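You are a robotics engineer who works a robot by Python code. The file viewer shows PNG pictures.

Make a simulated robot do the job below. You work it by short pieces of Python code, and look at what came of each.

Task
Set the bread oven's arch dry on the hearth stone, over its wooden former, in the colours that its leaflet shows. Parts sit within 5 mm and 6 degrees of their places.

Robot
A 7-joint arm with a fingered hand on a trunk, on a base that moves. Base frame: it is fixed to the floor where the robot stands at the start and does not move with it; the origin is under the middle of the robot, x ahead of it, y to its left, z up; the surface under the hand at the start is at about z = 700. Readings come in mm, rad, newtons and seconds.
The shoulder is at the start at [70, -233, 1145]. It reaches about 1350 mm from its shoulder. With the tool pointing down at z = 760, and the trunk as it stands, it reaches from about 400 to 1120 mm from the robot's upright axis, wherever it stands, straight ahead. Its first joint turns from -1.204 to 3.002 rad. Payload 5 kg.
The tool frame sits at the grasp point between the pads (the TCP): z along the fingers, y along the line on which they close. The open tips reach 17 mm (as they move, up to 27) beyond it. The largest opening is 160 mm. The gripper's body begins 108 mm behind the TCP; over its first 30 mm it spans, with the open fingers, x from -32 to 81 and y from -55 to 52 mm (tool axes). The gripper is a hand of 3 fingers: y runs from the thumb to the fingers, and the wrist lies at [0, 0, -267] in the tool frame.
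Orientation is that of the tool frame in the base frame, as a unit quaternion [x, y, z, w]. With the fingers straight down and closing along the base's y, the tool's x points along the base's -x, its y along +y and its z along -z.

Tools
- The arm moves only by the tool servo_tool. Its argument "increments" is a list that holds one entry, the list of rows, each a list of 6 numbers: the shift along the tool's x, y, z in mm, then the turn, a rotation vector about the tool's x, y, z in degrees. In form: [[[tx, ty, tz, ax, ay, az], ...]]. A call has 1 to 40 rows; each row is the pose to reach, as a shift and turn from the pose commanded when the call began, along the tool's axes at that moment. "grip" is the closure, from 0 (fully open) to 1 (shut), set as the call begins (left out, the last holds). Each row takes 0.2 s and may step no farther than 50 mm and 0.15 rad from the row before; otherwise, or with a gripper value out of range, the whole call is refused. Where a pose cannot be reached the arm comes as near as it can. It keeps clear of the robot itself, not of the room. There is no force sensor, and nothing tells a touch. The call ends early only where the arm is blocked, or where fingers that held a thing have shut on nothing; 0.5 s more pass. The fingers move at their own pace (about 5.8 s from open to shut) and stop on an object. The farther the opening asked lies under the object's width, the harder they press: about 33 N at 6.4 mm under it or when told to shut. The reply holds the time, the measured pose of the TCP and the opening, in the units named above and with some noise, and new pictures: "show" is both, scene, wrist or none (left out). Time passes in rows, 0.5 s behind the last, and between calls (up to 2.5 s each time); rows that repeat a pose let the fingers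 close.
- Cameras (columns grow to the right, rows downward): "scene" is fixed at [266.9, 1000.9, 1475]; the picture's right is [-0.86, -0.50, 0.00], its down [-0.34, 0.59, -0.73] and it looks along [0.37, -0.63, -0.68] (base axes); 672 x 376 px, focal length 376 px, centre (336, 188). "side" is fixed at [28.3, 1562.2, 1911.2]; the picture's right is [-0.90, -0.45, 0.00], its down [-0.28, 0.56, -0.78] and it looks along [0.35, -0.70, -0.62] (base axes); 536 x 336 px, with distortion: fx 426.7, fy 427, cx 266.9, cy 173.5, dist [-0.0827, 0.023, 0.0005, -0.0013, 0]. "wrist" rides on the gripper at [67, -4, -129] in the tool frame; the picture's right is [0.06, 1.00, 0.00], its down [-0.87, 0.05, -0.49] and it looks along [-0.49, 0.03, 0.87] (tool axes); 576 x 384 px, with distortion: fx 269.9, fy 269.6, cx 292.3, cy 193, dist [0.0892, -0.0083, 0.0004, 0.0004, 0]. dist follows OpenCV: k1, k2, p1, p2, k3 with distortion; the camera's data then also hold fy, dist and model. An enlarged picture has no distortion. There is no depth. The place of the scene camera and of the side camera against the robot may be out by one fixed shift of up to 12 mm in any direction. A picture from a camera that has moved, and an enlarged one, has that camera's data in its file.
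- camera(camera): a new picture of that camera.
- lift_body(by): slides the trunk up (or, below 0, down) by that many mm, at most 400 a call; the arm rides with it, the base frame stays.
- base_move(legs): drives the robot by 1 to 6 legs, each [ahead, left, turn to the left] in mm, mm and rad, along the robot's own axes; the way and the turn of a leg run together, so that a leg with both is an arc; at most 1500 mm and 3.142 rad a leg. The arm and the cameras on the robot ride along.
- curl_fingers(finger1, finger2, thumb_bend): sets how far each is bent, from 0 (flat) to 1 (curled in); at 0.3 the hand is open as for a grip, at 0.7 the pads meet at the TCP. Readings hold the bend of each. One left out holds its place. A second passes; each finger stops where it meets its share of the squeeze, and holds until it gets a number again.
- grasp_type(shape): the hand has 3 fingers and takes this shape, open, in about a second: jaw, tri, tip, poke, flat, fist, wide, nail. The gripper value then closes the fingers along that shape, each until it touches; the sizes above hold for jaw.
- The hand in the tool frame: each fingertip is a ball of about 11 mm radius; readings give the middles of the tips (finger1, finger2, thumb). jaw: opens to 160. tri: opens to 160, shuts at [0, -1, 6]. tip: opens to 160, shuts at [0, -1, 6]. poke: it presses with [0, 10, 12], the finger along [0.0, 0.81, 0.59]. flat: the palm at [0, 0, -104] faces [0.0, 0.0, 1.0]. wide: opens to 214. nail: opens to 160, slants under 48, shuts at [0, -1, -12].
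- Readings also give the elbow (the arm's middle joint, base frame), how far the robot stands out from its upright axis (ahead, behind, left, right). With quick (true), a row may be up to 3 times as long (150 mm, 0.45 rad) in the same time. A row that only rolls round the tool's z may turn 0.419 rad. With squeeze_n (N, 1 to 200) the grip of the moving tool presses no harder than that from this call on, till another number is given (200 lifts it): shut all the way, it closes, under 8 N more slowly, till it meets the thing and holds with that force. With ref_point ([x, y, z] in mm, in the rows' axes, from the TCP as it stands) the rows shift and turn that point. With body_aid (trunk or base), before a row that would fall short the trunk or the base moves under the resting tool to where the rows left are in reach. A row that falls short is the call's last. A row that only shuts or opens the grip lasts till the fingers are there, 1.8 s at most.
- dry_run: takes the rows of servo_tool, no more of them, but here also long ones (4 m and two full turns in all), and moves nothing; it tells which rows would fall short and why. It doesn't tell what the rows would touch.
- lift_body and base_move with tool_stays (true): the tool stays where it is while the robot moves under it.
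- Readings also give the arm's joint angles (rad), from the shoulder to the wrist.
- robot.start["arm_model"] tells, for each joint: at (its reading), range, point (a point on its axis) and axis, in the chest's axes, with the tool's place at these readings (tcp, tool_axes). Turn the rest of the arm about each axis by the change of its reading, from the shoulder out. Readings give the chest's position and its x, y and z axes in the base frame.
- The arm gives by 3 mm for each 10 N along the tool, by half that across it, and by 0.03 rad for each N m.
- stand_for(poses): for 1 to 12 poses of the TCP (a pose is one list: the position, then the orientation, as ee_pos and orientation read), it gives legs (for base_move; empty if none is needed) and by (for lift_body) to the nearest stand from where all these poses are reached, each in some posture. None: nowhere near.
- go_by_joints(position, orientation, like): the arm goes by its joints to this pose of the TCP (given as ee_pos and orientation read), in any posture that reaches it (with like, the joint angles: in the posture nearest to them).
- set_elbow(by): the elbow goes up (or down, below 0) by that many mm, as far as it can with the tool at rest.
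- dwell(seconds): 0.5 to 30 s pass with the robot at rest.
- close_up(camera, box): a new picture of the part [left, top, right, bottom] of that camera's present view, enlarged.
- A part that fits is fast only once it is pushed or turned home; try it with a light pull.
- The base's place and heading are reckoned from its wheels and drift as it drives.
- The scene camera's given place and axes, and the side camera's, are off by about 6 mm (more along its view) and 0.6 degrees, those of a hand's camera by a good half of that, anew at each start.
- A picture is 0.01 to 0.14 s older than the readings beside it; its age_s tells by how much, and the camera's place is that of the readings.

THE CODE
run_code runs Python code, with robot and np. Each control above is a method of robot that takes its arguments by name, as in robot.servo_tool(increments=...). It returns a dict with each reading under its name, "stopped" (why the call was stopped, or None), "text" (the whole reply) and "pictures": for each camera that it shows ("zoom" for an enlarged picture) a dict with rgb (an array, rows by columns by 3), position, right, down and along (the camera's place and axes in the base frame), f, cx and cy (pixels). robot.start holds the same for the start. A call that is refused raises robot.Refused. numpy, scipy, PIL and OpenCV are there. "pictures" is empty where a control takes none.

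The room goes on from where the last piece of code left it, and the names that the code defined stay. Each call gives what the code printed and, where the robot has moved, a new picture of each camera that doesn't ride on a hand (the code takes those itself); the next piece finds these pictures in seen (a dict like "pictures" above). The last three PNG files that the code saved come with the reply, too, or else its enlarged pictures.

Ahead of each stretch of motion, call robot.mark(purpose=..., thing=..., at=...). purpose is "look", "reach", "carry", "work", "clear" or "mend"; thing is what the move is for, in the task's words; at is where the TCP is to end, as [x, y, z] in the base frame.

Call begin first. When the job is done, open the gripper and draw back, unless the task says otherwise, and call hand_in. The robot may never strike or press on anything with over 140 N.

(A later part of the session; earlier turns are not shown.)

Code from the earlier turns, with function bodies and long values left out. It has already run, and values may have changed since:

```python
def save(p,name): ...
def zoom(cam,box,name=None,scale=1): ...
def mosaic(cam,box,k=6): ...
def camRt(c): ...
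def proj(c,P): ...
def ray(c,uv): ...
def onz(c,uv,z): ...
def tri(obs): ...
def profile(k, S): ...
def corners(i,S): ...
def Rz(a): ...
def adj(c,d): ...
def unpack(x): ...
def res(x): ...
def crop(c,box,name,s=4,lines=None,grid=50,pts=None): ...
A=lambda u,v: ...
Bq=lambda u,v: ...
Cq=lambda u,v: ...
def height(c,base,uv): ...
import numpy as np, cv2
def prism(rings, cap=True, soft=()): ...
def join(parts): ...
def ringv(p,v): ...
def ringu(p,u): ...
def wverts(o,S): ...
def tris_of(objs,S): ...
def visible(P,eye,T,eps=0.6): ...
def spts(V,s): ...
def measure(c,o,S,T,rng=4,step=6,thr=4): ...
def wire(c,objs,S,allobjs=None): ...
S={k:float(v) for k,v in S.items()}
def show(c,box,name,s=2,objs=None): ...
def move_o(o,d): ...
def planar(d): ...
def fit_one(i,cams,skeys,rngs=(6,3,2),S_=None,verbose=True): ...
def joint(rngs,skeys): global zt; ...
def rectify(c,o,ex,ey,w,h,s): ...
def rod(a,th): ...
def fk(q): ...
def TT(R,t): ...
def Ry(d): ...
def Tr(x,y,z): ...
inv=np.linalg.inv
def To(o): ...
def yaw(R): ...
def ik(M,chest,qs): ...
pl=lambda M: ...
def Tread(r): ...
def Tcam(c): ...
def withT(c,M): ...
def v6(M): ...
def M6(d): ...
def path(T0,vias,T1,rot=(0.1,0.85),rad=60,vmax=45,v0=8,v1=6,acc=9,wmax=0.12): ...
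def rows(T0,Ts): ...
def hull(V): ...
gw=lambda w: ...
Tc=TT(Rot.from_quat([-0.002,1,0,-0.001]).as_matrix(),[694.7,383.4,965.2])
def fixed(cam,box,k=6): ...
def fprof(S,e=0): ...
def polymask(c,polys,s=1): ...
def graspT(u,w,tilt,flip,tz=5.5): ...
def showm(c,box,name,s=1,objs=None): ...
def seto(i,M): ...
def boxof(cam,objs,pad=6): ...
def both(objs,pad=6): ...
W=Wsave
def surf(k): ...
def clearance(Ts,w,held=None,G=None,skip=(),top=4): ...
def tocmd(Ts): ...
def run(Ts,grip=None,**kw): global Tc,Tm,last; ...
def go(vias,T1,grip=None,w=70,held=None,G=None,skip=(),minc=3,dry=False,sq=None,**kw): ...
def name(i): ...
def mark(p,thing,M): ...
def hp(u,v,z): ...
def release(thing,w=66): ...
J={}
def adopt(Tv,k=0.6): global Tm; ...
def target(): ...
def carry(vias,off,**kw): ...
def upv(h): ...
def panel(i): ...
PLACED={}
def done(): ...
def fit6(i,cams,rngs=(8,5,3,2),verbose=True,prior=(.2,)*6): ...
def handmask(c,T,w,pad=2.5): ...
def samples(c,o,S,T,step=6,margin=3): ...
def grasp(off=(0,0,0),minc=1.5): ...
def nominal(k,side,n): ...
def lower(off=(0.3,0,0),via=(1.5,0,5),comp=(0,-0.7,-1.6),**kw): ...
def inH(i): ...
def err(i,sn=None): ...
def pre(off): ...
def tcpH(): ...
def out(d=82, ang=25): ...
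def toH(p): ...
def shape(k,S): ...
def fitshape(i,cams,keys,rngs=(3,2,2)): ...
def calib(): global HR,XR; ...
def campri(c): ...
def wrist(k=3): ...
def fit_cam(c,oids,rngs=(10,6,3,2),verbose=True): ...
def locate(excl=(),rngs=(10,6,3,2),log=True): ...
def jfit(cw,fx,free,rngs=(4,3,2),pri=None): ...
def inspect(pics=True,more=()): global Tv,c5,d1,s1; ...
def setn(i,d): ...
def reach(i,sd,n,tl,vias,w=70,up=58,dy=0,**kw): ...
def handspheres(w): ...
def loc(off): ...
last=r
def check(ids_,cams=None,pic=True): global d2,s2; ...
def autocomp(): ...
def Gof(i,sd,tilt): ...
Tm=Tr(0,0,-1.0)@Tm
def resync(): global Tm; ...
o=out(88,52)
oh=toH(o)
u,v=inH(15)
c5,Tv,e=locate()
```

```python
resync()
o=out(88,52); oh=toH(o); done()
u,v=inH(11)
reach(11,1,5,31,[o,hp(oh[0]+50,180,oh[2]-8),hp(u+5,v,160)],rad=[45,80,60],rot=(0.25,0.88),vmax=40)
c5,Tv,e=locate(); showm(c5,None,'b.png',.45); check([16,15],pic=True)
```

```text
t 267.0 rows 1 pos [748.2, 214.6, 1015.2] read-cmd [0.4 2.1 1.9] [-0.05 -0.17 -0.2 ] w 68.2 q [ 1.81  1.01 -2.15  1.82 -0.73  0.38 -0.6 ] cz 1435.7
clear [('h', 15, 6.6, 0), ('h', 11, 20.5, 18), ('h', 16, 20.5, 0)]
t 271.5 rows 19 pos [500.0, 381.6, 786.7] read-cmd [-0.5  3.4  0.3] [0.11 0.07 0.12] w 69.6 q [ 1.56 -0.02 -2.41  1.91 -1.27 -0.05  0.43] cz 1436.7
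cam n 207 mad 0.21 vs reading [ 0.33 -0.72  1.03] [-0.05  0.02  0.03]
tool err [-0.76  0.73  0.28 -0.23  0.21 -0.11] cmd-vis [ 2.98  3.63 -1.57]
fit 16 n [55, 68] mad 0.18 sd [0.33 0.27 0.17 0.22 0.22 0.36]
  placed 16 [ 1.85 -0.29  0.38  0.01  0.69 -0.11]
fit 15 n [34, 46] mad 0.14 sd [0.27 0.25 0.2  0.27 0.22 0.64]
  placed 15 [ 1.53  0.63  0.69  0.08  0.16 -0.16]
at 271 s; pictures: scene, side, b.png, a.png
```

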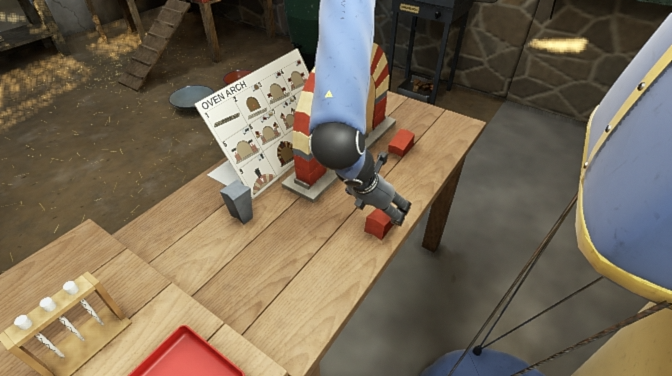

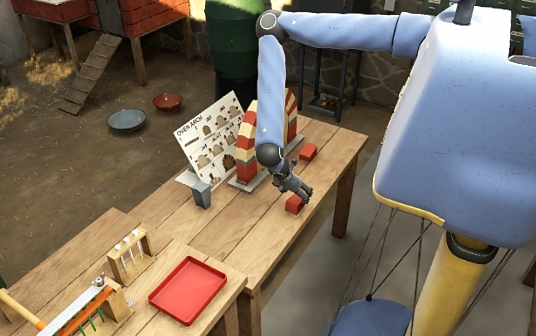

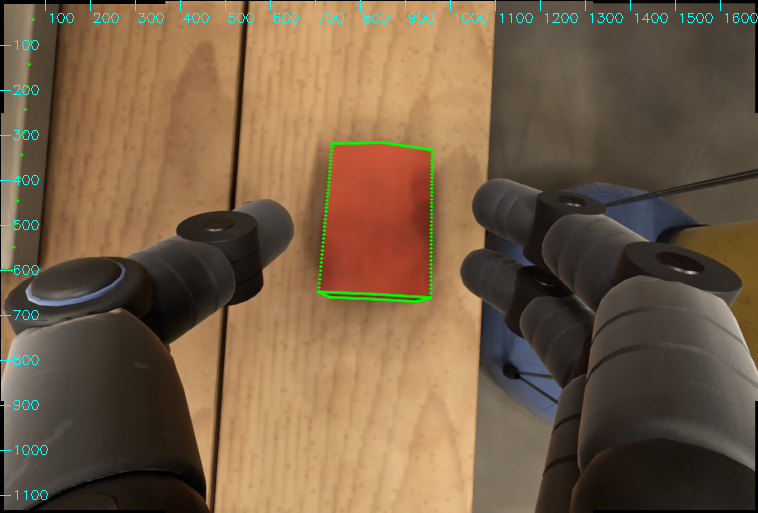

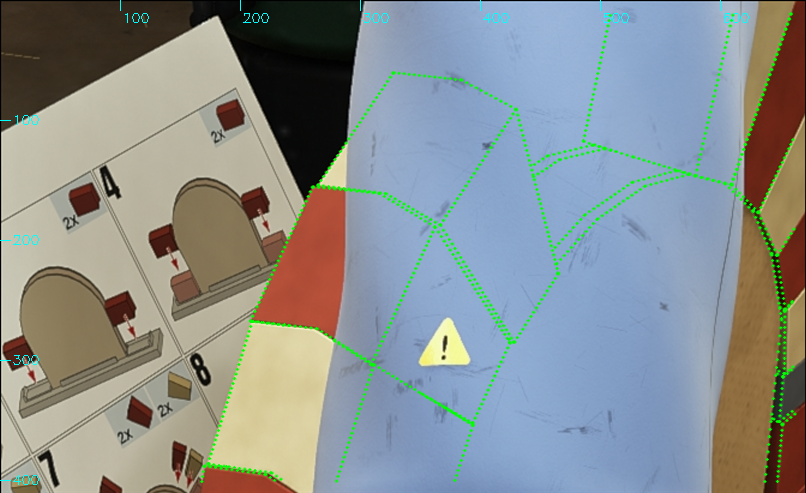

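```python
adopt(Tv); grasp()
carry([upv(150),loc((88,110,20)),loc((75,0,24))],(18,0,11),rad=[70,60,40],rot=(0.12,0.72),vmax=36,minc=7)
inspect()
```

```text
clear [('h', 'table', 6.5, 4), ('h', 11, 8.1, 3), ('h', 'H', 113.6, 2)]
t 272.9 rows 5 pos [501.3, 378.8, 731.2] read-cmd [0.2 1.1 2.1] [-0.    0.24  0.11] w 69.6 q [ 1.49 -0.04 -2.46  1.82 -1.24 -0.09  0.39] cz 1435.7
t 274.4 rows 1 pos [501.4, 380.6, 729.9] read-cmd [0.3 2.9 0.8] [-0.    0.24  0.11] w 49.8 q [ 1.49 -0.04 -2.46  1.81 -1.24 -0.09  0.39] cz 1435.7
[[14.3, 34.7, 6.5], [-15.3, 34.9, 6.2], [0.2, -35.0, 3.9]]
clear [('p', 'table', 9.6, 0), ('p', 15, 10.8, 21), ('h', 'table', 15.9, 0)]
t 279.4 rows 22 pos [743.1, 165.5, 1051.7] read-cmd [-0.4  1.4  0.1] [0.12 0.1  0.14] w 49.9 q [ 1.85  1.11 -2.15  1.8  -0.73  0.5  -0.68] cz 1436.9
cam n 132 mad 0.24 vs reading [ 0.33  0.03 -0.22] [-0.01 -0.01 -0.01]
tool err [ 1.56 -0.52 -0.71 -0.09  0.09 -0.02] cmd-vis [ 2.61  5.34 -1.16]
pred [16.98 -0.47 12.43  0.09  0.09 -0.03]
fit 11 n [177, 108, 318] mad 0.47 sd [0.04 0.05 0.05 0.09 0.06 0.05]
jfit vs reading [ 0.41  0.79 -0.19]
HELD [17.61 -0.31 11.03 -0.67 -0.26  0.  ]  F [ 0.25  0.67 -0.01 -0.03 -0.01 -0.19] [(15, array([ 1.82,  0.64,  0.59, -0.14,  0.42,  0.45]))]
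at 279 s; pictures: scene, side, a.png
```

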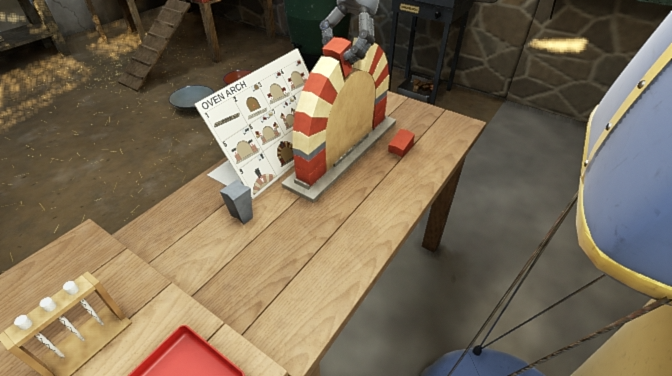

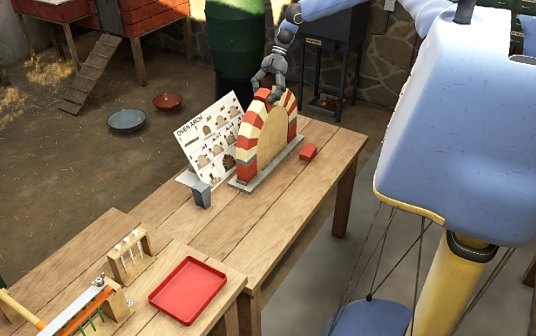

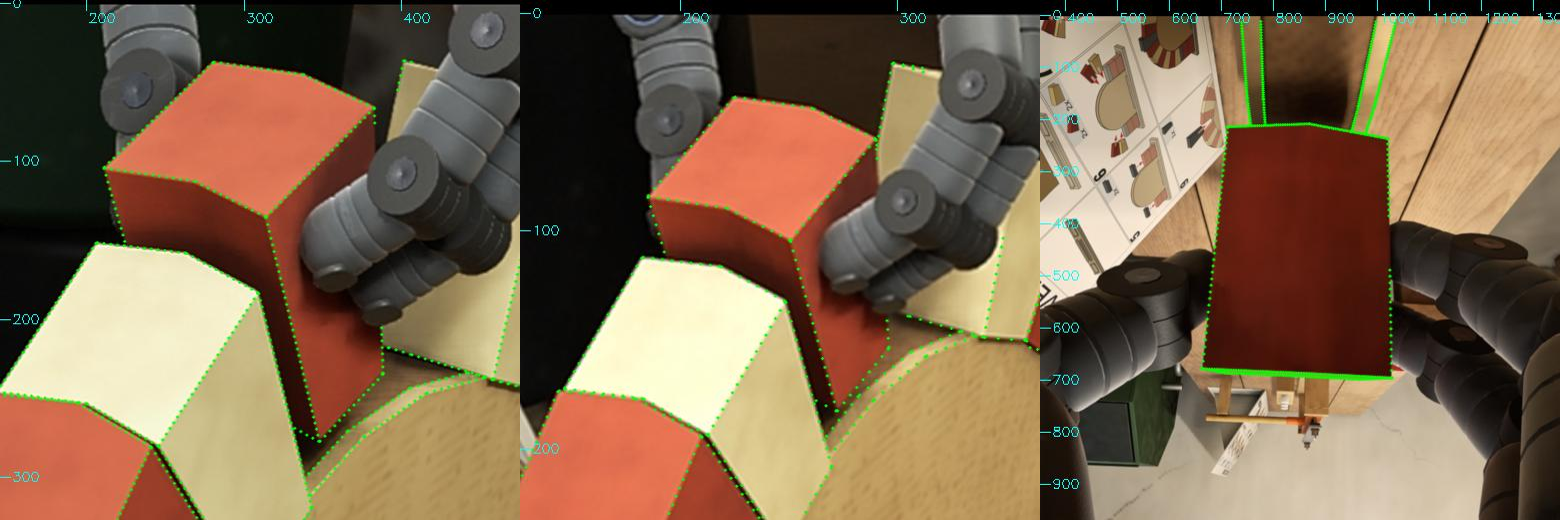

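```python
lower(off=(0.8,0,-0.3),via=(4.5,0,0.8),comp=(0,-0.4,-2.0)); inspect(more=(16,))
```

```text
clear [('p', 'F', -2.8, 4), ('p', 15, -0.5, 4), ('h', 15, 8.3, 4)]
t 280.8 rows 5 pos [743.9, 169.7, 1033.1] read-cmd [-0.   1.3  3.2] [0.2  0.03 0.  ] w 49.9 q [ 1.81  1.1  -2.15  1.79 -0.71  0.49 -0.69] cz 1436.3
cam n 180 mad 0.33 vs reading [0.4  0.62 0.42] [ 0.09 -0.03  0.01]
tool err [-1.65  0.76 -2.62 -0.01 -0.28  0.06] cmd-vis [ 3.26  4.92 -4.08]
pred [ 1.71  0.71  0.7  -0.02 -0.27 -0.06]
fit 11 n [155, 99, 318] mad 0.58 sd [0.03 0.07 0.05 0.12 0.05 0.05]
jfit vs reading [0.51 1.06 0.31]
HELD [ 1.6   0.32  0.31 -0.52 -0.18 -0.  ]  F [ 0.29  0.65 -0.03 -0.02  0.   -0.2 ] [(15, array([1.34, 0.27, 0.71, 0.02, 0.4 , 0.45])), (16, array([ 1.94, -0.63,  0.36, -0.03,  0.55,  0.31]))]
at 281 s; pictures: scene, side, a.png
```

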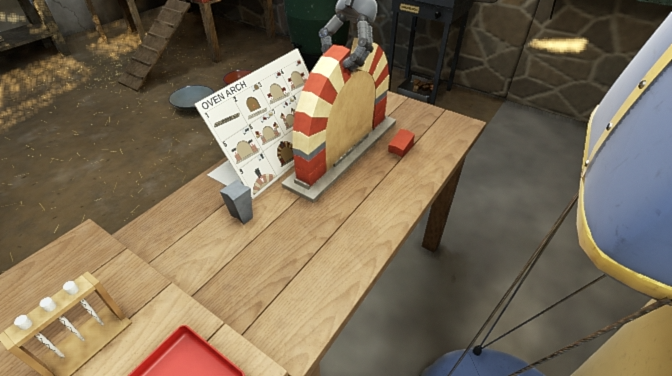

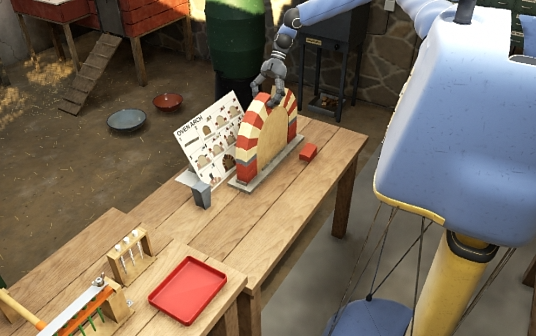

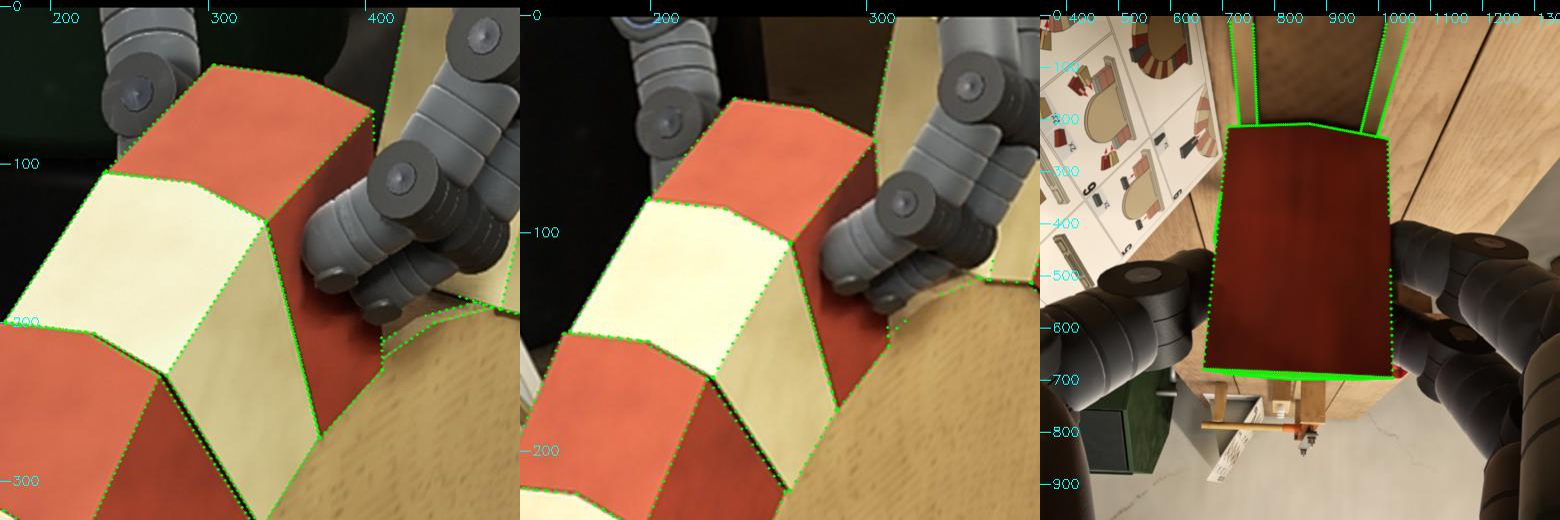

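```python
for off in [(0,0,0),(18,0,11),(85,0,20),(95,-110,20)]:
    q,e_,m=ik(To(W['H'])@nominal('W',-1,5)@Tr(*off)@Gof(5,-1,40),np.array(last['chest position']),np.array([2,.69,-2.39,1.82,-1.34,.02,-.45])); print(off,round(e_,2),m.min().round(2),q)
resync()
o=out(85,62); oh=toH(o); done()
u,v=inH(5)
reach(5,-1,5,40,[o,hp(oh[0]-50,185,oh[2]-5),hp(u-5,v+12,160)],rad=[45,80,60],rot=(0.25,0.88),vmax=38)
c5,Tv,e=locate(); showm(c5,None,'b.png',.45); check([16,15,11],pic=True)
```

```text
(0, 0, 0) 0.0 0.1 [ 1.99  0.51 -2.47  1.81 -1.32  0.06 -0.34]
(18, 0, 11) 0.0 0.09 [ 2.03  0.5  -2.48  1.82 -1.32  0.09 -0.34]
(85, 0, 20) 0.0 0.05 [ 2.14  0.51 -2.51  1.85 -1.34  0.16 -0.38]
(95, -110, 20) 0.0 0.03 [ 2.24  0.57 -2.53  2.13 -1.34  0.12 -0.2 ]
t 281.9 rows 1 pos [742.8, 169.3, 1030.5] read-cmd [-1.1  0.9  0.6] [ 0.16  0.34 -0.15] w 68.5 q [ 1.81  1.1  -2.15  1.79 -0.71  0.49 -0.69] cz 1436.1
clear [('h', 11, 6.5, 1), ('h', 15, 18.1, 0), ('h', 5, 19.3, 18)]
t 286.1 rows 19 pos [581.9, 10.0, 785.9] read-cmd [-1.3  2.1 -0. ] [0.08 0.24 0.05] w 70.2 q [ 1.42  1.29 -2.21  1.66 -0.48  0.52 -1.07] cz 1436.1
cam n 831 mad 0.4 vs reading [-0.13  0.23  0.04] [ 0.07 -0.04  0.08]
tool err [ 1.1   0.91  0.3  -0.31 -0.16  0.09] cmd-vis [ 3.26  4.77 -1.26]
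fit 16 n [161, 96] mad 0.19 sd [0.29 0.18 0.1  0.18 0.14 0.11]
  placed 16 [ 1.87 -0.59  0.36 -0.04  0.52  0.36]
fit 15 n [190, 113] mad 0.13 sd [0.25 0.17 0.13 0.14 0.12 0.1 ]
  placed 15 [ 1.33  0.28  0.69 -0.02  0.43  0.48]
fit 11 n [166, 101] mad 0.13 sd [0.23 0.17 0.19 0.13 0.2  0.11]
  placed 11 [ 1.47  0.34  0.28 -0.71  0.62  0.35]
at 286 s; pictures: scene, side, b.png, a.png
```

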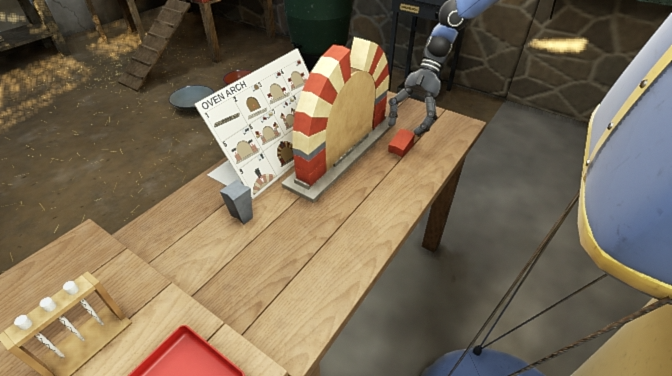

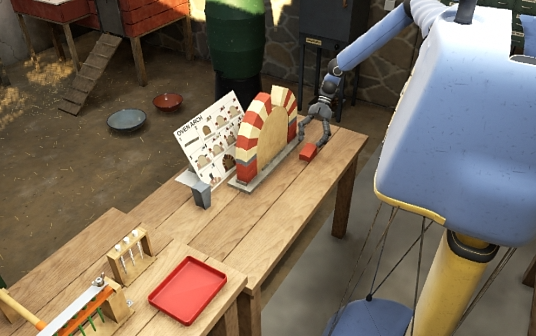

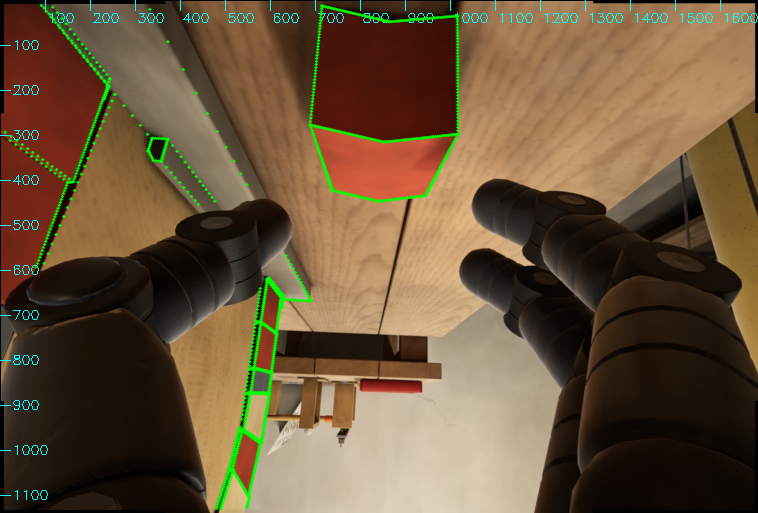

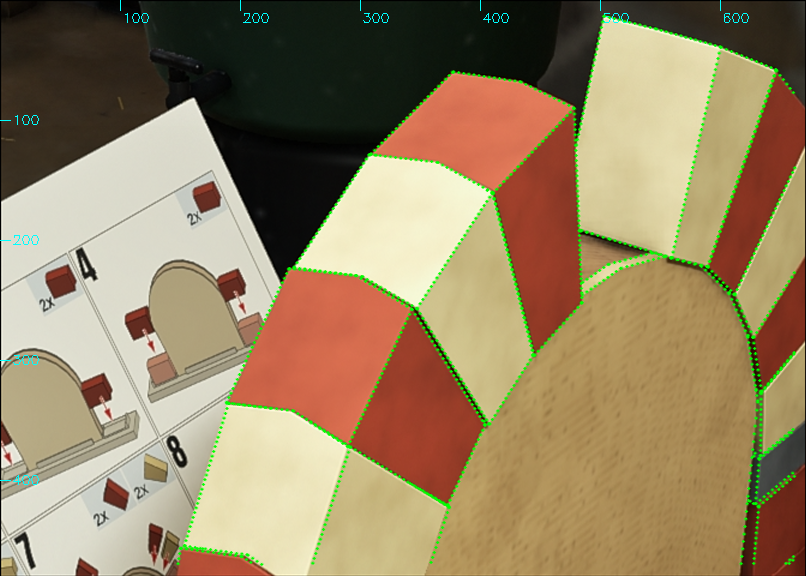

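```python
adopt(Tv); J['G']=J['G0']; Tg=To(W[5])@J['G0']
kw=dict(rad=[70,55,40],rot=(0.12,0.86),vmax=34,v0=6,v1=5,acc=7)
vs=lambda p0:[p0+[0,0,150],loc((85,-130,12)),loc((88,0,20))]
Ts=path(Tg,vs(Tg[:3,3]),target()@Tr(18,0,10)@J['G'],**kw); cl=clearance(Ts,50,5,J['G']); print(cl)
d=robot.dry_run(increments=rows(Tc,tocmd([Tg]+Ts+[target()@J['G']])))['text']; print(d)
assert d.startswith('every') and cl[0][1]>7
grasp()
carry(vs(Tm[:3,3]),(18,0,10),minc=7,**kw)
inspect(more=(11,))
```

```text
[(('part', 'table'), 9.2, 0), (('part', 4), 9.4, 20), (('hand', 'table'), 13.5, 0), (('hand', 4), 15.1, 20)]
every row is in reach
fingertips at the last pose, as now bent (base frame): [[691.0, 80.0, 1035.0], [693.0, 107.0, 1020.0], [783.0, 86.0, 1029.0]]
clear [('h', 'table', 4.6, 4), ('h', 5, 8.1, 2), ('h', 'H', 23.7, 4)]
t 287.6 rows 5 pos [584.1, 11.7, 729.6] read-cmd [-0.1  3.2  0.7] [0.2  0.41 0.12] w 70.2 q [ 1.26  1.23 -2.13  1.57 -0.41  0.53 -1.08] cz 1436.3
t 289.5 rows 1 pos [584.1, 12.0, 729.3] read-cmd [-0.1  3.5  0.4] [0.23 0.43 0.04] w 49.0 q [ 1.26  1.23 -2.13  1.57 -0.41  0.53 -1.08] cz 1436.3
[[15.8, 34.5, 5.8], [-14.7, 34.8, 5.6], [0.2, -34.6, 3.5]]
clear [('p', 'table', 9.2, 0), ('p', 4, 9.4, 20), ('h', 'table', 13.5, 0)]
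t 294.7 rows 21 pos [737.1, 95.9, 1053.7] read-cmd [-0.3  2.2  1.7] [ 0.34 -0.16  0.  ] w 49.0 q [ 2.05  0.49 -2.5   1.84 -1.31  0.09 -0.31] cz 1436.0
cam n 533 mad 0.55 vs reading [-0.11 -0.74  1.59] [ 0.06  0.01 -0.05]
tool err [-0.55  0.03 -2.98  0.29 -0.26  0.27] cmd-vis [ 3.12  2.83 -3.59]
pred [19.37  0.06 12.69  0.05  0.26 -0.39]
fit 5 n [102, 60, 331] mad 0.53 sd [0.07 0.06 0.03 0.06 0.04 0.09]
jfit vs reading [-0.12 -0.74  1.1 ]
HELD [20.75 -0.32 12.76  0.6   0.02 -0.51]  F [ 0.22  0.67  0.09 -0.02 -0.   -0.2 ] [(4, array([ 1.28, -0.7 ,  1.08, -0.29,  0.44,  0.24])), (11, array([ 1.7 ,  0.54,  0.12, -0.44,  0.06,  0.35]))]
at 295 s; pictures: scene, side, a.png
```

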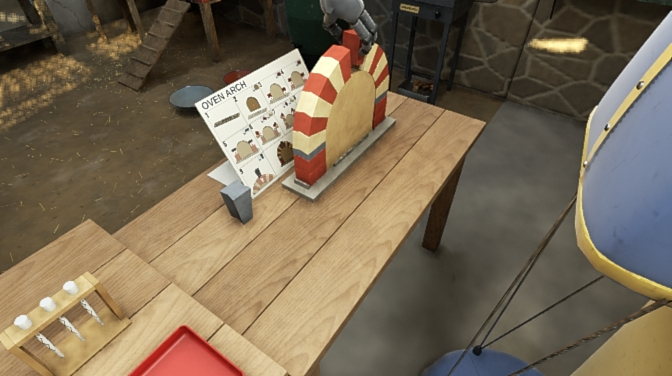

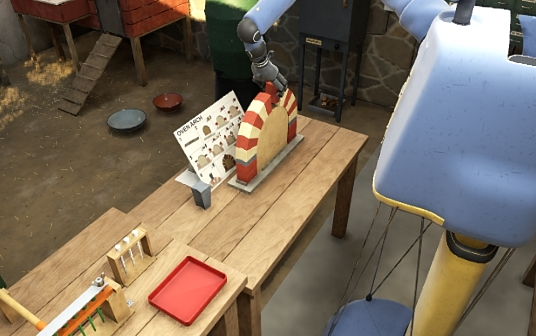

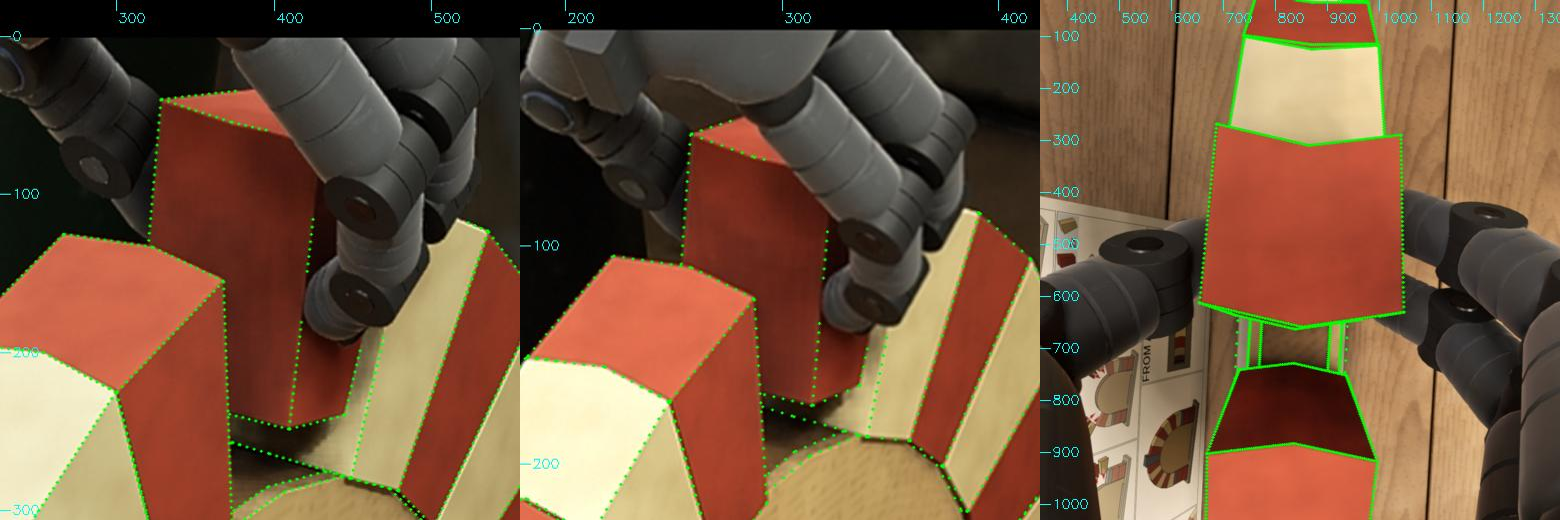

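```python
lower(off=(0.9,-0.4,-0.1),via=(4.5,-0.4,1.0),comp=(0,-0.2,-1.7)); inspect(more=(11,))
```

```text
clear [('p', 'F', -2.3, 5), ('p', 4, -0.9, 5), ('h', 4, 4.9, 5)]
t 296.2 rows 6 pos [737.8, 91.4, 1031.8] read-cmd [0.5 2.9 4.6] [ 0.16  0.04 -0.1 ] w 49.1 q [ 2.01  0.48 -2.5   1.81 -1.3   0.08 -0.32] cz 1435.7
cam n 529 mad 0.45 vs reading [-0.28 -0.15  1.17] [-0.08 -0.04 -0.09]
tool err [ 0.33 -0.43 -2.55 -0.15  0.3  -0.11] cmd-vis [ 2.53  2.12 -5.49]
pred [ 1.43  0.02  0.8  -0.04 -0.3   0.18]
fit 5 n [90, 52, 331] mad 0.53 sd [0.07 0.08 0.03 0.07 0.04 0.11]
jfit vs reading [-0.17 -0.26  1.19]
HELD [ 1.41  0.28  0.9  -0.02 -0.06 -0.13]  F [ 0.37  0.71  0.03 -0.03  0.   -0.17] [(4, array([ 1.08, -0.23,  0.46, -0.17,  0.42, -0.04])), (11, array([ 1.65,  0.47,  0.09, -0.37,  0.03,  0.27]))]
at 296 s; pictures: scene, side, a.png
```

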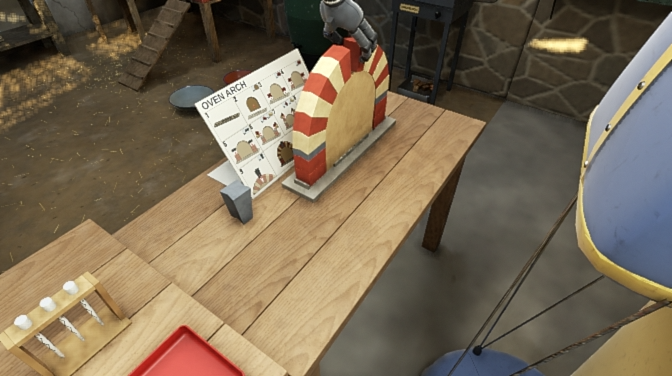

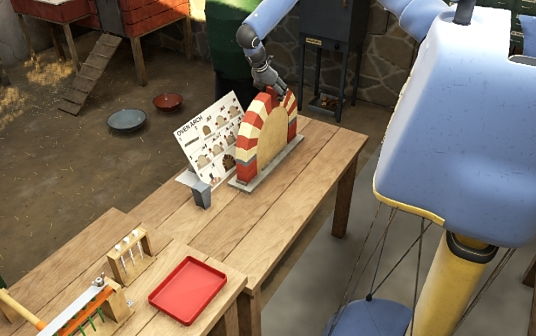

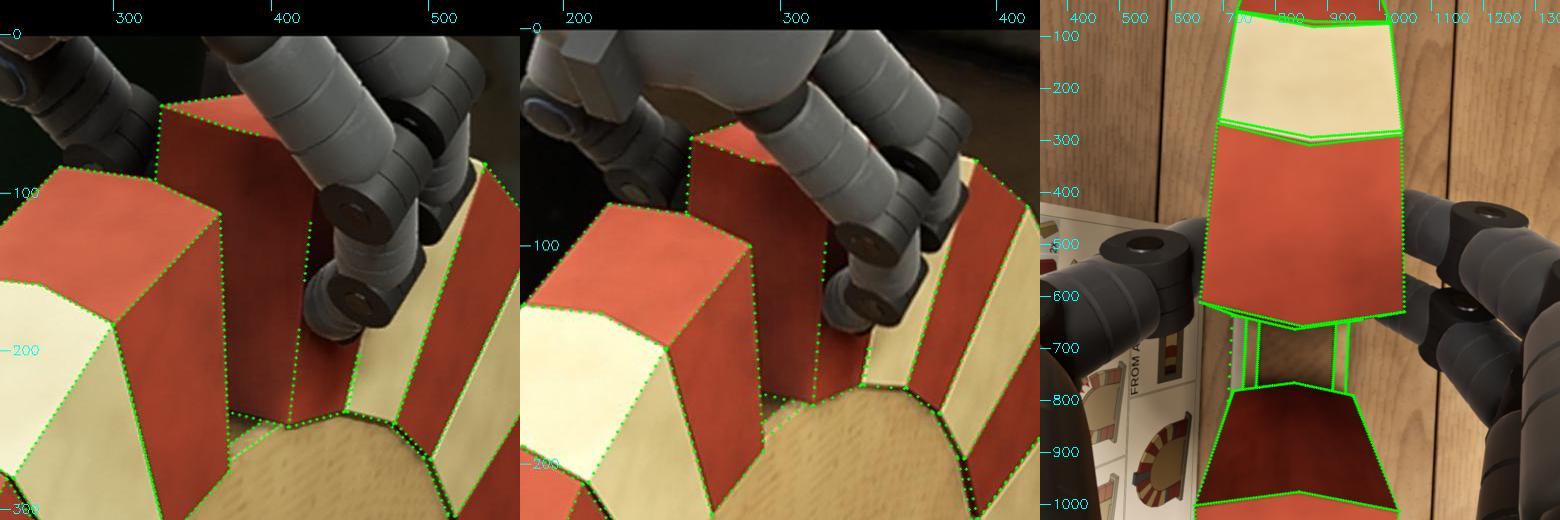

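```python
resync()
o=out(88,62); oh=toH(o); done()
u,v=inH('K')
reach('K',1,0,0,[o,hp(200,-10,oh[2]+2),hp(u,v,270)],up=48,rad=[40,110,70],rot=(0.18,0.75),vmax=40)
c5,Tv,e=locate(); showm(c5,None,'b.png',.45); check([4,5,11],pic=True)
```

```text
t 297.4 rows 1 pos [737.3, 90.7, 1029.9] read-cmd [-0.   2.2  2.7] [ 0.16  0.04 -0.1 ] w 68.0 q [ 2.01  0.48 -2.5   1.81 -1.3   0.08 -0.32] cz 1435.5
clear [('h', 5, 7.1, 1), ('h', 4, 14.6, 0), ('h', 'K', 20.7, 20)]
t 302.0 rows 21 pos [845.5, 528.4, 836.1] read-cmd [-0.7  3.1  1.9] [ 0.21 -0.01  0.09] w 69.4 q [ 1.61  0.1  -2.22  1.3  -0.95  0.2  -0.16] cz 1436.9
cam n 204 mad 0.24 vs reading [-0.24  0.22 -1.39] [-0.03  0.03 -0.03]
tool err [-1.44 -0.12 -0.05 -0.19  0.12 -0.34] cmd-vis [ 1.95  2.79 -2.25]
fit 4 n [102, 88] mad 0.12 sd [0.17 0.22 0.36 0.25 0.22 0.16]
  placed 4 [ 1.61 -0.54  0.29 -1.66  0.14 -0.17]
fit 5 n [187, 121] mad 0.19 sd [0.12 0.17 0.31 0.16 0.16 0.13]
  placed 5 [ 1.53  0.4   0.8   0.41 -0.44 -0.21]
fit 11 n [166, 101] mad 0.17 sd [0.23 0.17 0.19 0.15 0.22 0.12]
  placed 11 [ 1.63  0.45  0.14 -0.75  0.63  0.34]
at 302 s; pictures: scene, side, b.png, a.png
```

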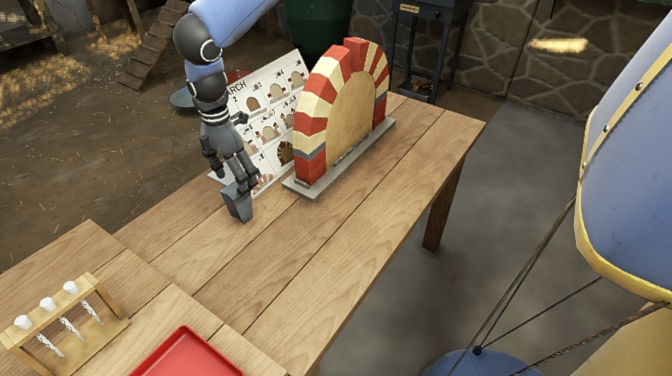

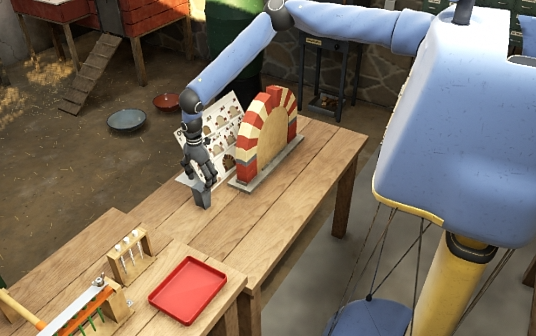

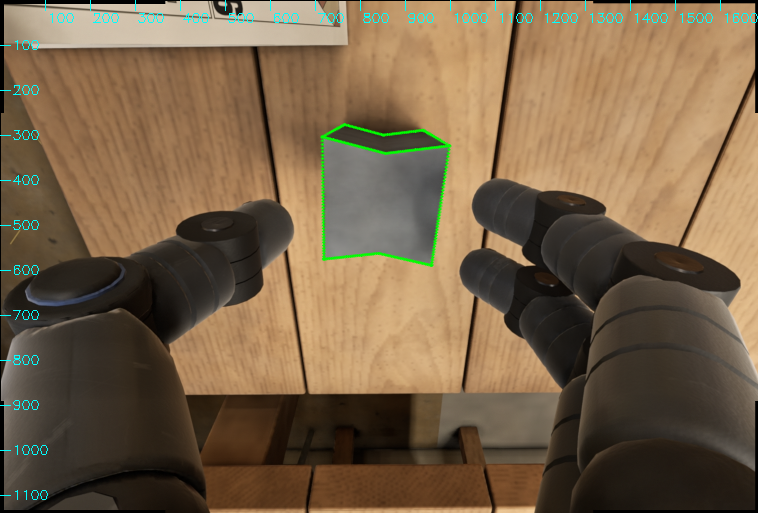

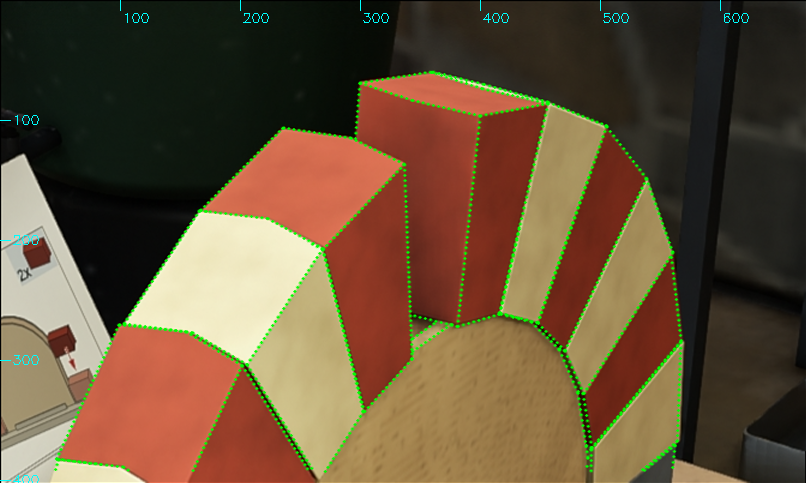

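```python
setn(4,[1.3,-.4,.6,-.2,.3,0])
Hi=inv(To(W['H']))
for i in (11,5): print(i,((wverts(W[i],S)@Hi[:3,:3].T+Hi[:3,3])[[2,3,6,7,10,11]]-[0,0,S['HH']]).round(1).tolist())
adopt(Tv); grasp()
carry([upv(250),loc((170,-5,112)),loc((0,0,118))],(0,0,76),rad=[100,80,22],rot=(0.1,0.6),vmax=36,minc=6)
inspect(more=(11,5))
```

```text
11 [[27.1, -25.5, 344.9], [16.6, -26.2, 265.1], [22.5, 1.4, 345.9], [12.0, 0.7, 266.1], [27.6, 28.2, 344.3], [17.1, 27.5, 264.5]]
5 [[-25.9, 27.0, 343.9], [-16.9, 26.5, 263.9], [-20.8, 0.1, 345.2], [-11.8, -0.3, 265.2], [-25.6, -26.8, 344.2], [-16.6, -27.2, 264.2]]
clear [('h', 'K', 8.1, 2), ('h', 'leaflet', 46.2, 4), ('h', 'table', 71.2, 4)]
t 303.4 rows 5 pos [844.3, 525.5, 787.3] read-cmd [-1.5  1.6  1.1] [0.16 0.12 0.3 ] w 69.4 q [ 1.55  0.08 -2.25  1.24 -0.91  0.18 -0.18] cz 1437.2
t 305.0 rows 1 pos [844.7, 525.5, 787.0] read-cmd [-1.1  1.6  0.8] [0.16 0.12 0.3 ] w 49.2 q [ 1.55  0.08 -2.25  1.24 -0.91  0.18 -0.18] cz 1437.2
[[15.1, 33.4, 5.8], [-15.2, 33.6, 6.0], [0.3, -35.7, 4.4]]
clear [('p', 5, 8.2, 23), ('p', 11, 9.5, 23), ('p', 'table', 9.5, 0)]
t 310.4 rows 24 pos [738.5, 128.6, 1146.2] read-cmd [-0.9  0.3  1.2] [0.16 0.13 0.14] w 48.2 q [ 2.16  0.82 -2.29  1.88 -1.22  0.29 -0.51] cz 1438.8
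cam n 244 mad 0.26 vs reading [ 0.46 -0.41  0.25] [-0.   -0.06  0.03]
tool err [ 2.13  2.19  0.31 -0.06  0.16 -0.24] cmd-vis [ 4.32  4.73 -1.94]
pred [-2.37  2.27 75.69  0.06  0.16  0.24]
fit K n [176, 148, 335] mad 0.4 sd [0.05 0.08 0.04 0.05 0.03 0.04]
jfit vs reading [ 0.46 -0.36  0.41]
HELD [-0.55  0.12 76.24 -1.07 -0.01 -0.12]  F [ 0.32  0.68 -0.03 -0.03 -0.   -0.19] [(11, array([ 1.52,  0.39,  0.18, -0.85,  0.69,  0.37])), (5, array([ 1.52,  0.31,  0.86, -0.41, -0.56, -0.56]))]
at 310 s; pictures: scene, side, a.png
```

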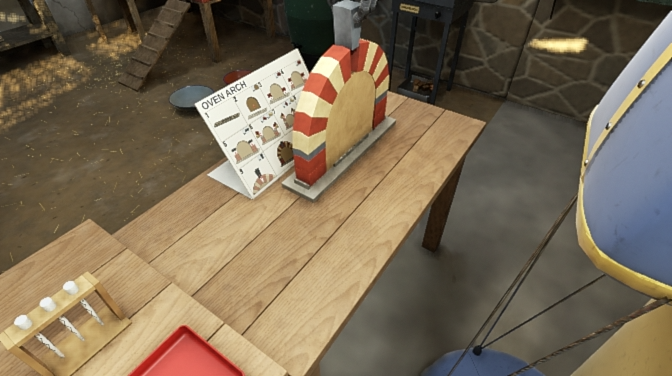

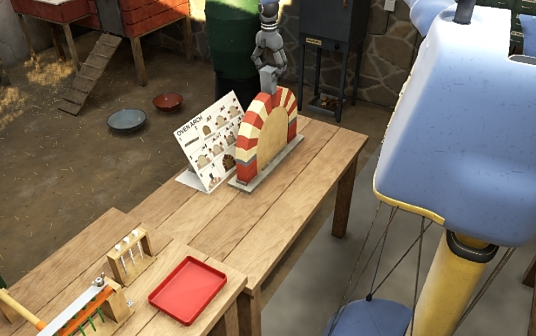

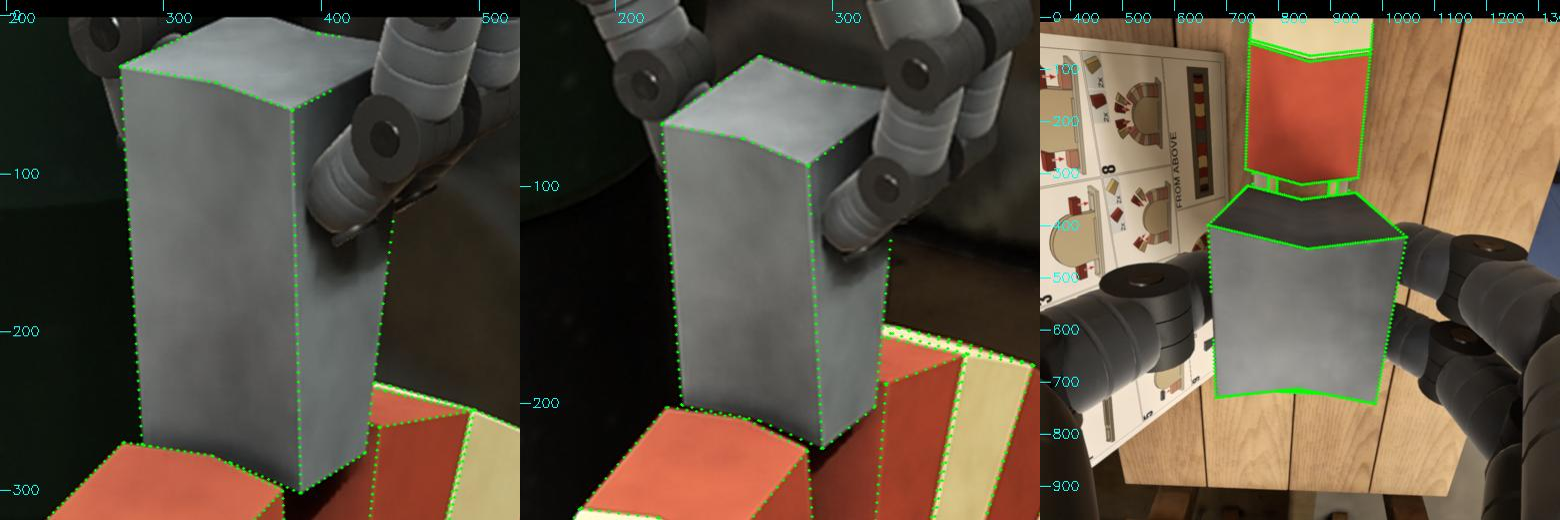

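```python
lower(off=(0.4,0.4,0),via=[(0.4,0.4,55)],comp=(-0.6,-0.4,-2.0),vmax=8,v0=4,v1=1.5,acc=1.2); inspect(more=(11,5))
```

```text
clear [('p', 'F', -2.7, 12), ('p', 5, -1.0, 12), ('p', 11, -0.2, 12)]
t 313.2 rows 13 pos [739.5, 129.2, 1071.2] read-cmd [-0.7  0.4  4.4] [-0.05 -0.12 -0.05] w 48.3 q [ 2.02  0.83 -2.24  1.85 -1.19  0.2  -0.52] cz 1434.9
cam n 338 mad 0.82 vs reading [ 0.85 -0.08  0.49] [ 0.09 -0.04  0.13]
tool err [ 0.65 -0.6  -3.9   0.14 -0.02  0.03] cmd-vis [ 3.62  5.37 -5.99]
pred [-0.65  0.08  1.9  -0.14 -0.02 -0.03]
fit K n [124, 85, 238] mad 0.39 sd [0.13 0.13 0.05 0.08 0.07 0.05]
jfit vs reading [0.76 0.19 0.25]
HELD [ 0.79  0.03  1.51 -0.22 -0.58 -0.14]  F [ 0.39  0.71 -0.02 -0.05  0.   -0.18] [(11, array([ 1.74,  0.05, -0.54, -0.64,  0.6 ,  0.32])), (5, array([ 1.76, -0.01,  1.05, -0.17, -0.6 , -0.36]))]
at 313 s; pictures: scene, side, a.png
```

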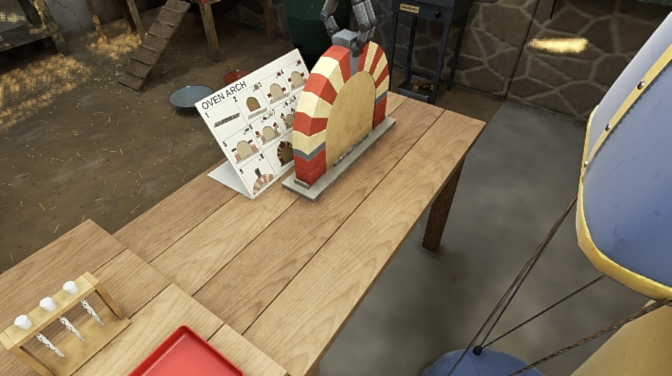

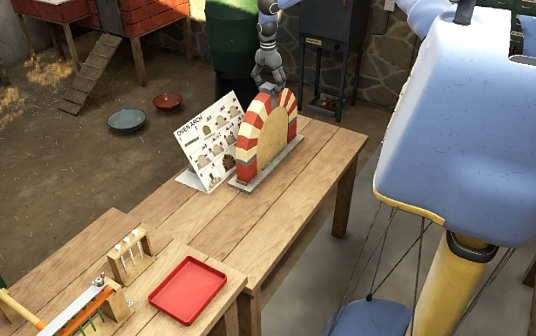

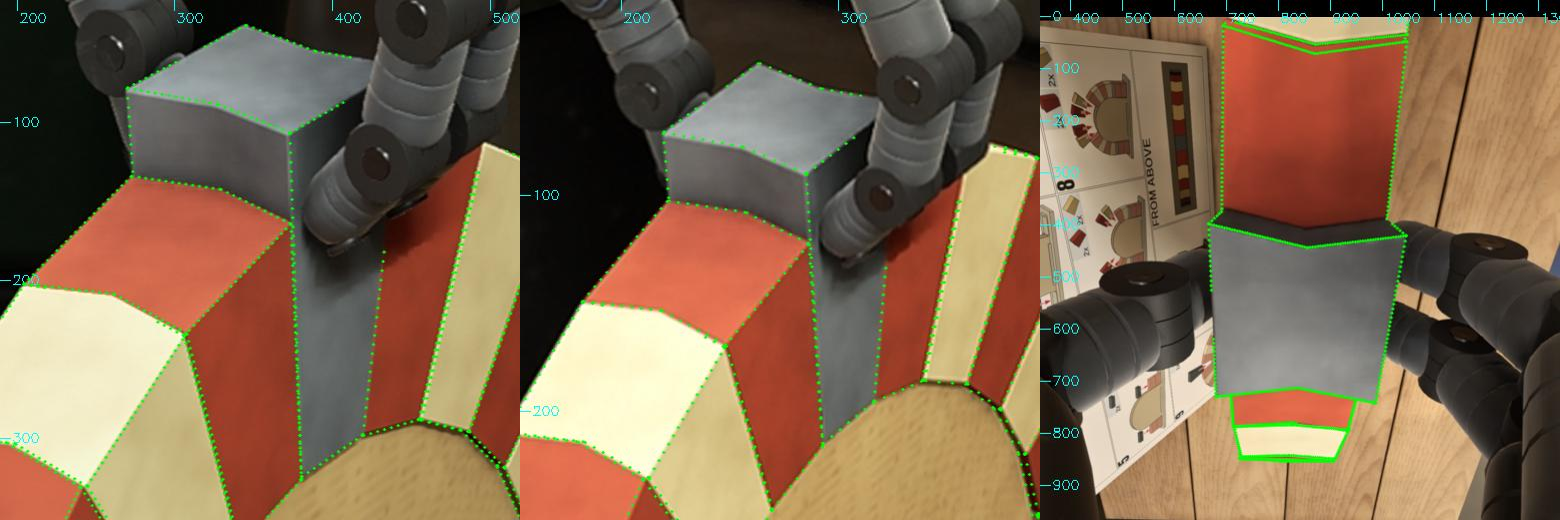

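```python
resync(); PLACED['K']=(1,0)
T1=Tm.copy(); T1[:3,3]=hp(-110,170,450)
mark('clear','grey keystone',T1); run([Tm],gw(72))
go([upv(95)],T1,grip=0,w=72,rad=50,vmax=30)
r=robot.camera(camera='scene')
s2,d2=both(list(W),8)
for c in (s2,d2): c['sph']=None
for i in ['F',2,7,18,1,17,8,13,9,10,12,14,6,16,3,15,4,11,5,'K']:
    fit6(i,[s2,d2],(4,3,2),verbose=False,prior=(2,2,2,3,3,2)); e=err(i); print(i,W[i]['k'],W[i].get('c'),PLACED[i],e.round(1),'| %.1f mm %.1f deg'%(np.linalg.norm(e[:3]),np.linalg.norm(e[3:])))
o,_=fit_one('H',[s2,d2],[],rngs=(4,3,2)); print('hearth moved',v6(inv(To(W['H']))@To(o)))
save(s2,'a.png'); show(d2,None,'b.png',1.3)
```

```text
t 314.4 rows 1 pos [739.1, 131.1, 1069.3] read-cmd [-1.1  2.3  2.5] [ 0.11 -0.13 -0.06] w 71.2 q [ 2.01  0.83 -2.24  1.85 -1.19  0.2  -0.52] cz 1434.8
clear [('h', 'K', 8.2, 0), ('h', 5, 13.0, 0), ('h', 11, 14.9, 0)]
t 317.2 rows 12 pos [560.2, 36.9, 1170.1] read-cmd [-1.5  1.9  2. ] [ 0.19 -0.21  0.11] w 159.8 q [ 2.33  1.2  -2.27  2.21 -1.45  0.23 -0.55] cz 1435.6
F F None (1, 0) [ 0.6  0.8 -0.  -0.  -0.  -0.2] | 1.0 mm 0.2 deg
2 P r (1, 0) [-1.  -0.1  0.3  0.2  0.2 -1. ] | 1.1 mm 1.1 deg
7 P r (-1, 0) [-0.4  0.1  0.2  0.9 -0.3  0.1] | 0.4 mm 0.9 deg
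18 P r (1, 1) [ 0.3 -0.   0.1  0.5 -0.1 -0.3] | 0.3 mm 0.6 deg
1 P r (-1, 1) [ 0.9  0.1  0.1  0.6 -0.2  0.1] | 0.9 mm 0.6 deg
17 I g (1, 0) [ 0.9 -0.1 -0.   0.6  0.2 -0.3] | 0.9 mm 0.7 deg
8 I g (-1, 0) [-0.5  0.1  0.1 -0.3  0.  -0.1] | 0.5 mm 0.4 deg
13 W c (1, 0) [ 1.9  0.3  0.3  0.8 -0.7  0.7] | 2.0 mm 1.3 deg
9 W c (-1, 0) [ 1.9 -0.7  0.6 -1.   0.1 -0.2] | 2.1 mm 1.1 deg
10 W r (1, 1) [ 1.5 -0.5  0.1  0.6 -0.9  0.5] | 1.6 mm 1.2 deg
12 W r (-1, 1) [ 1.1 -0.3  1.   0.1  0.2  0.1] | 1.5 mm 0.2 deg
14 W c (1, 2) [ 1.4 -0.2  0.3  0.   0.   0.6] | 1.5 mm 0.6 deg
6 W c (-1, 2) [ 0.7 -0.8  0.5 -1.1  0.3 -0.2] | 1.2 mm 1.2 deg
16 W r (1, 3) [ 1.6 -0.1  0.5 -0.5  1.1  0.5] | 1.7 mm 1.3 deg
3 W r (-1, 3) [ 0.9 -0.2  0.9  0.   0.3  0.1] | 1.3 mm 0.3 deg
15 W c (1, 4) [ 1.5 -0.  -0.  -0.1  0.4  0.5] | 1.5 mm 0.6 deg
4 W c (-1, 4) [ 1.6 -0.6  0.5 -1.3  0.1 -0.2] | 1.7 mm 1.3 deg
11 W r (1, 5) [ 1.7  0.1 -0.5 -0.6  0.5  0.3] | 1.8 mm 0.9 deg
5 W r (-1, 5) [ 1.5 -0.   1.1  0.3 -0.6 -0.3] | 1.9 mm 0.7 deg
K K None (1, 0) [ 0.5  0.2  1.7 -0.2  0.3 -0.4] | 1.8 mm 0.5 deg
H H [738.44 125.64 700.91] 84.94 {} n 583 mad 0.28
hearth moved [ 0.21 -0.01  0.    0.    0.   -0.01]
at 317 s; pictures: scene, side, a.png, b.png
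```

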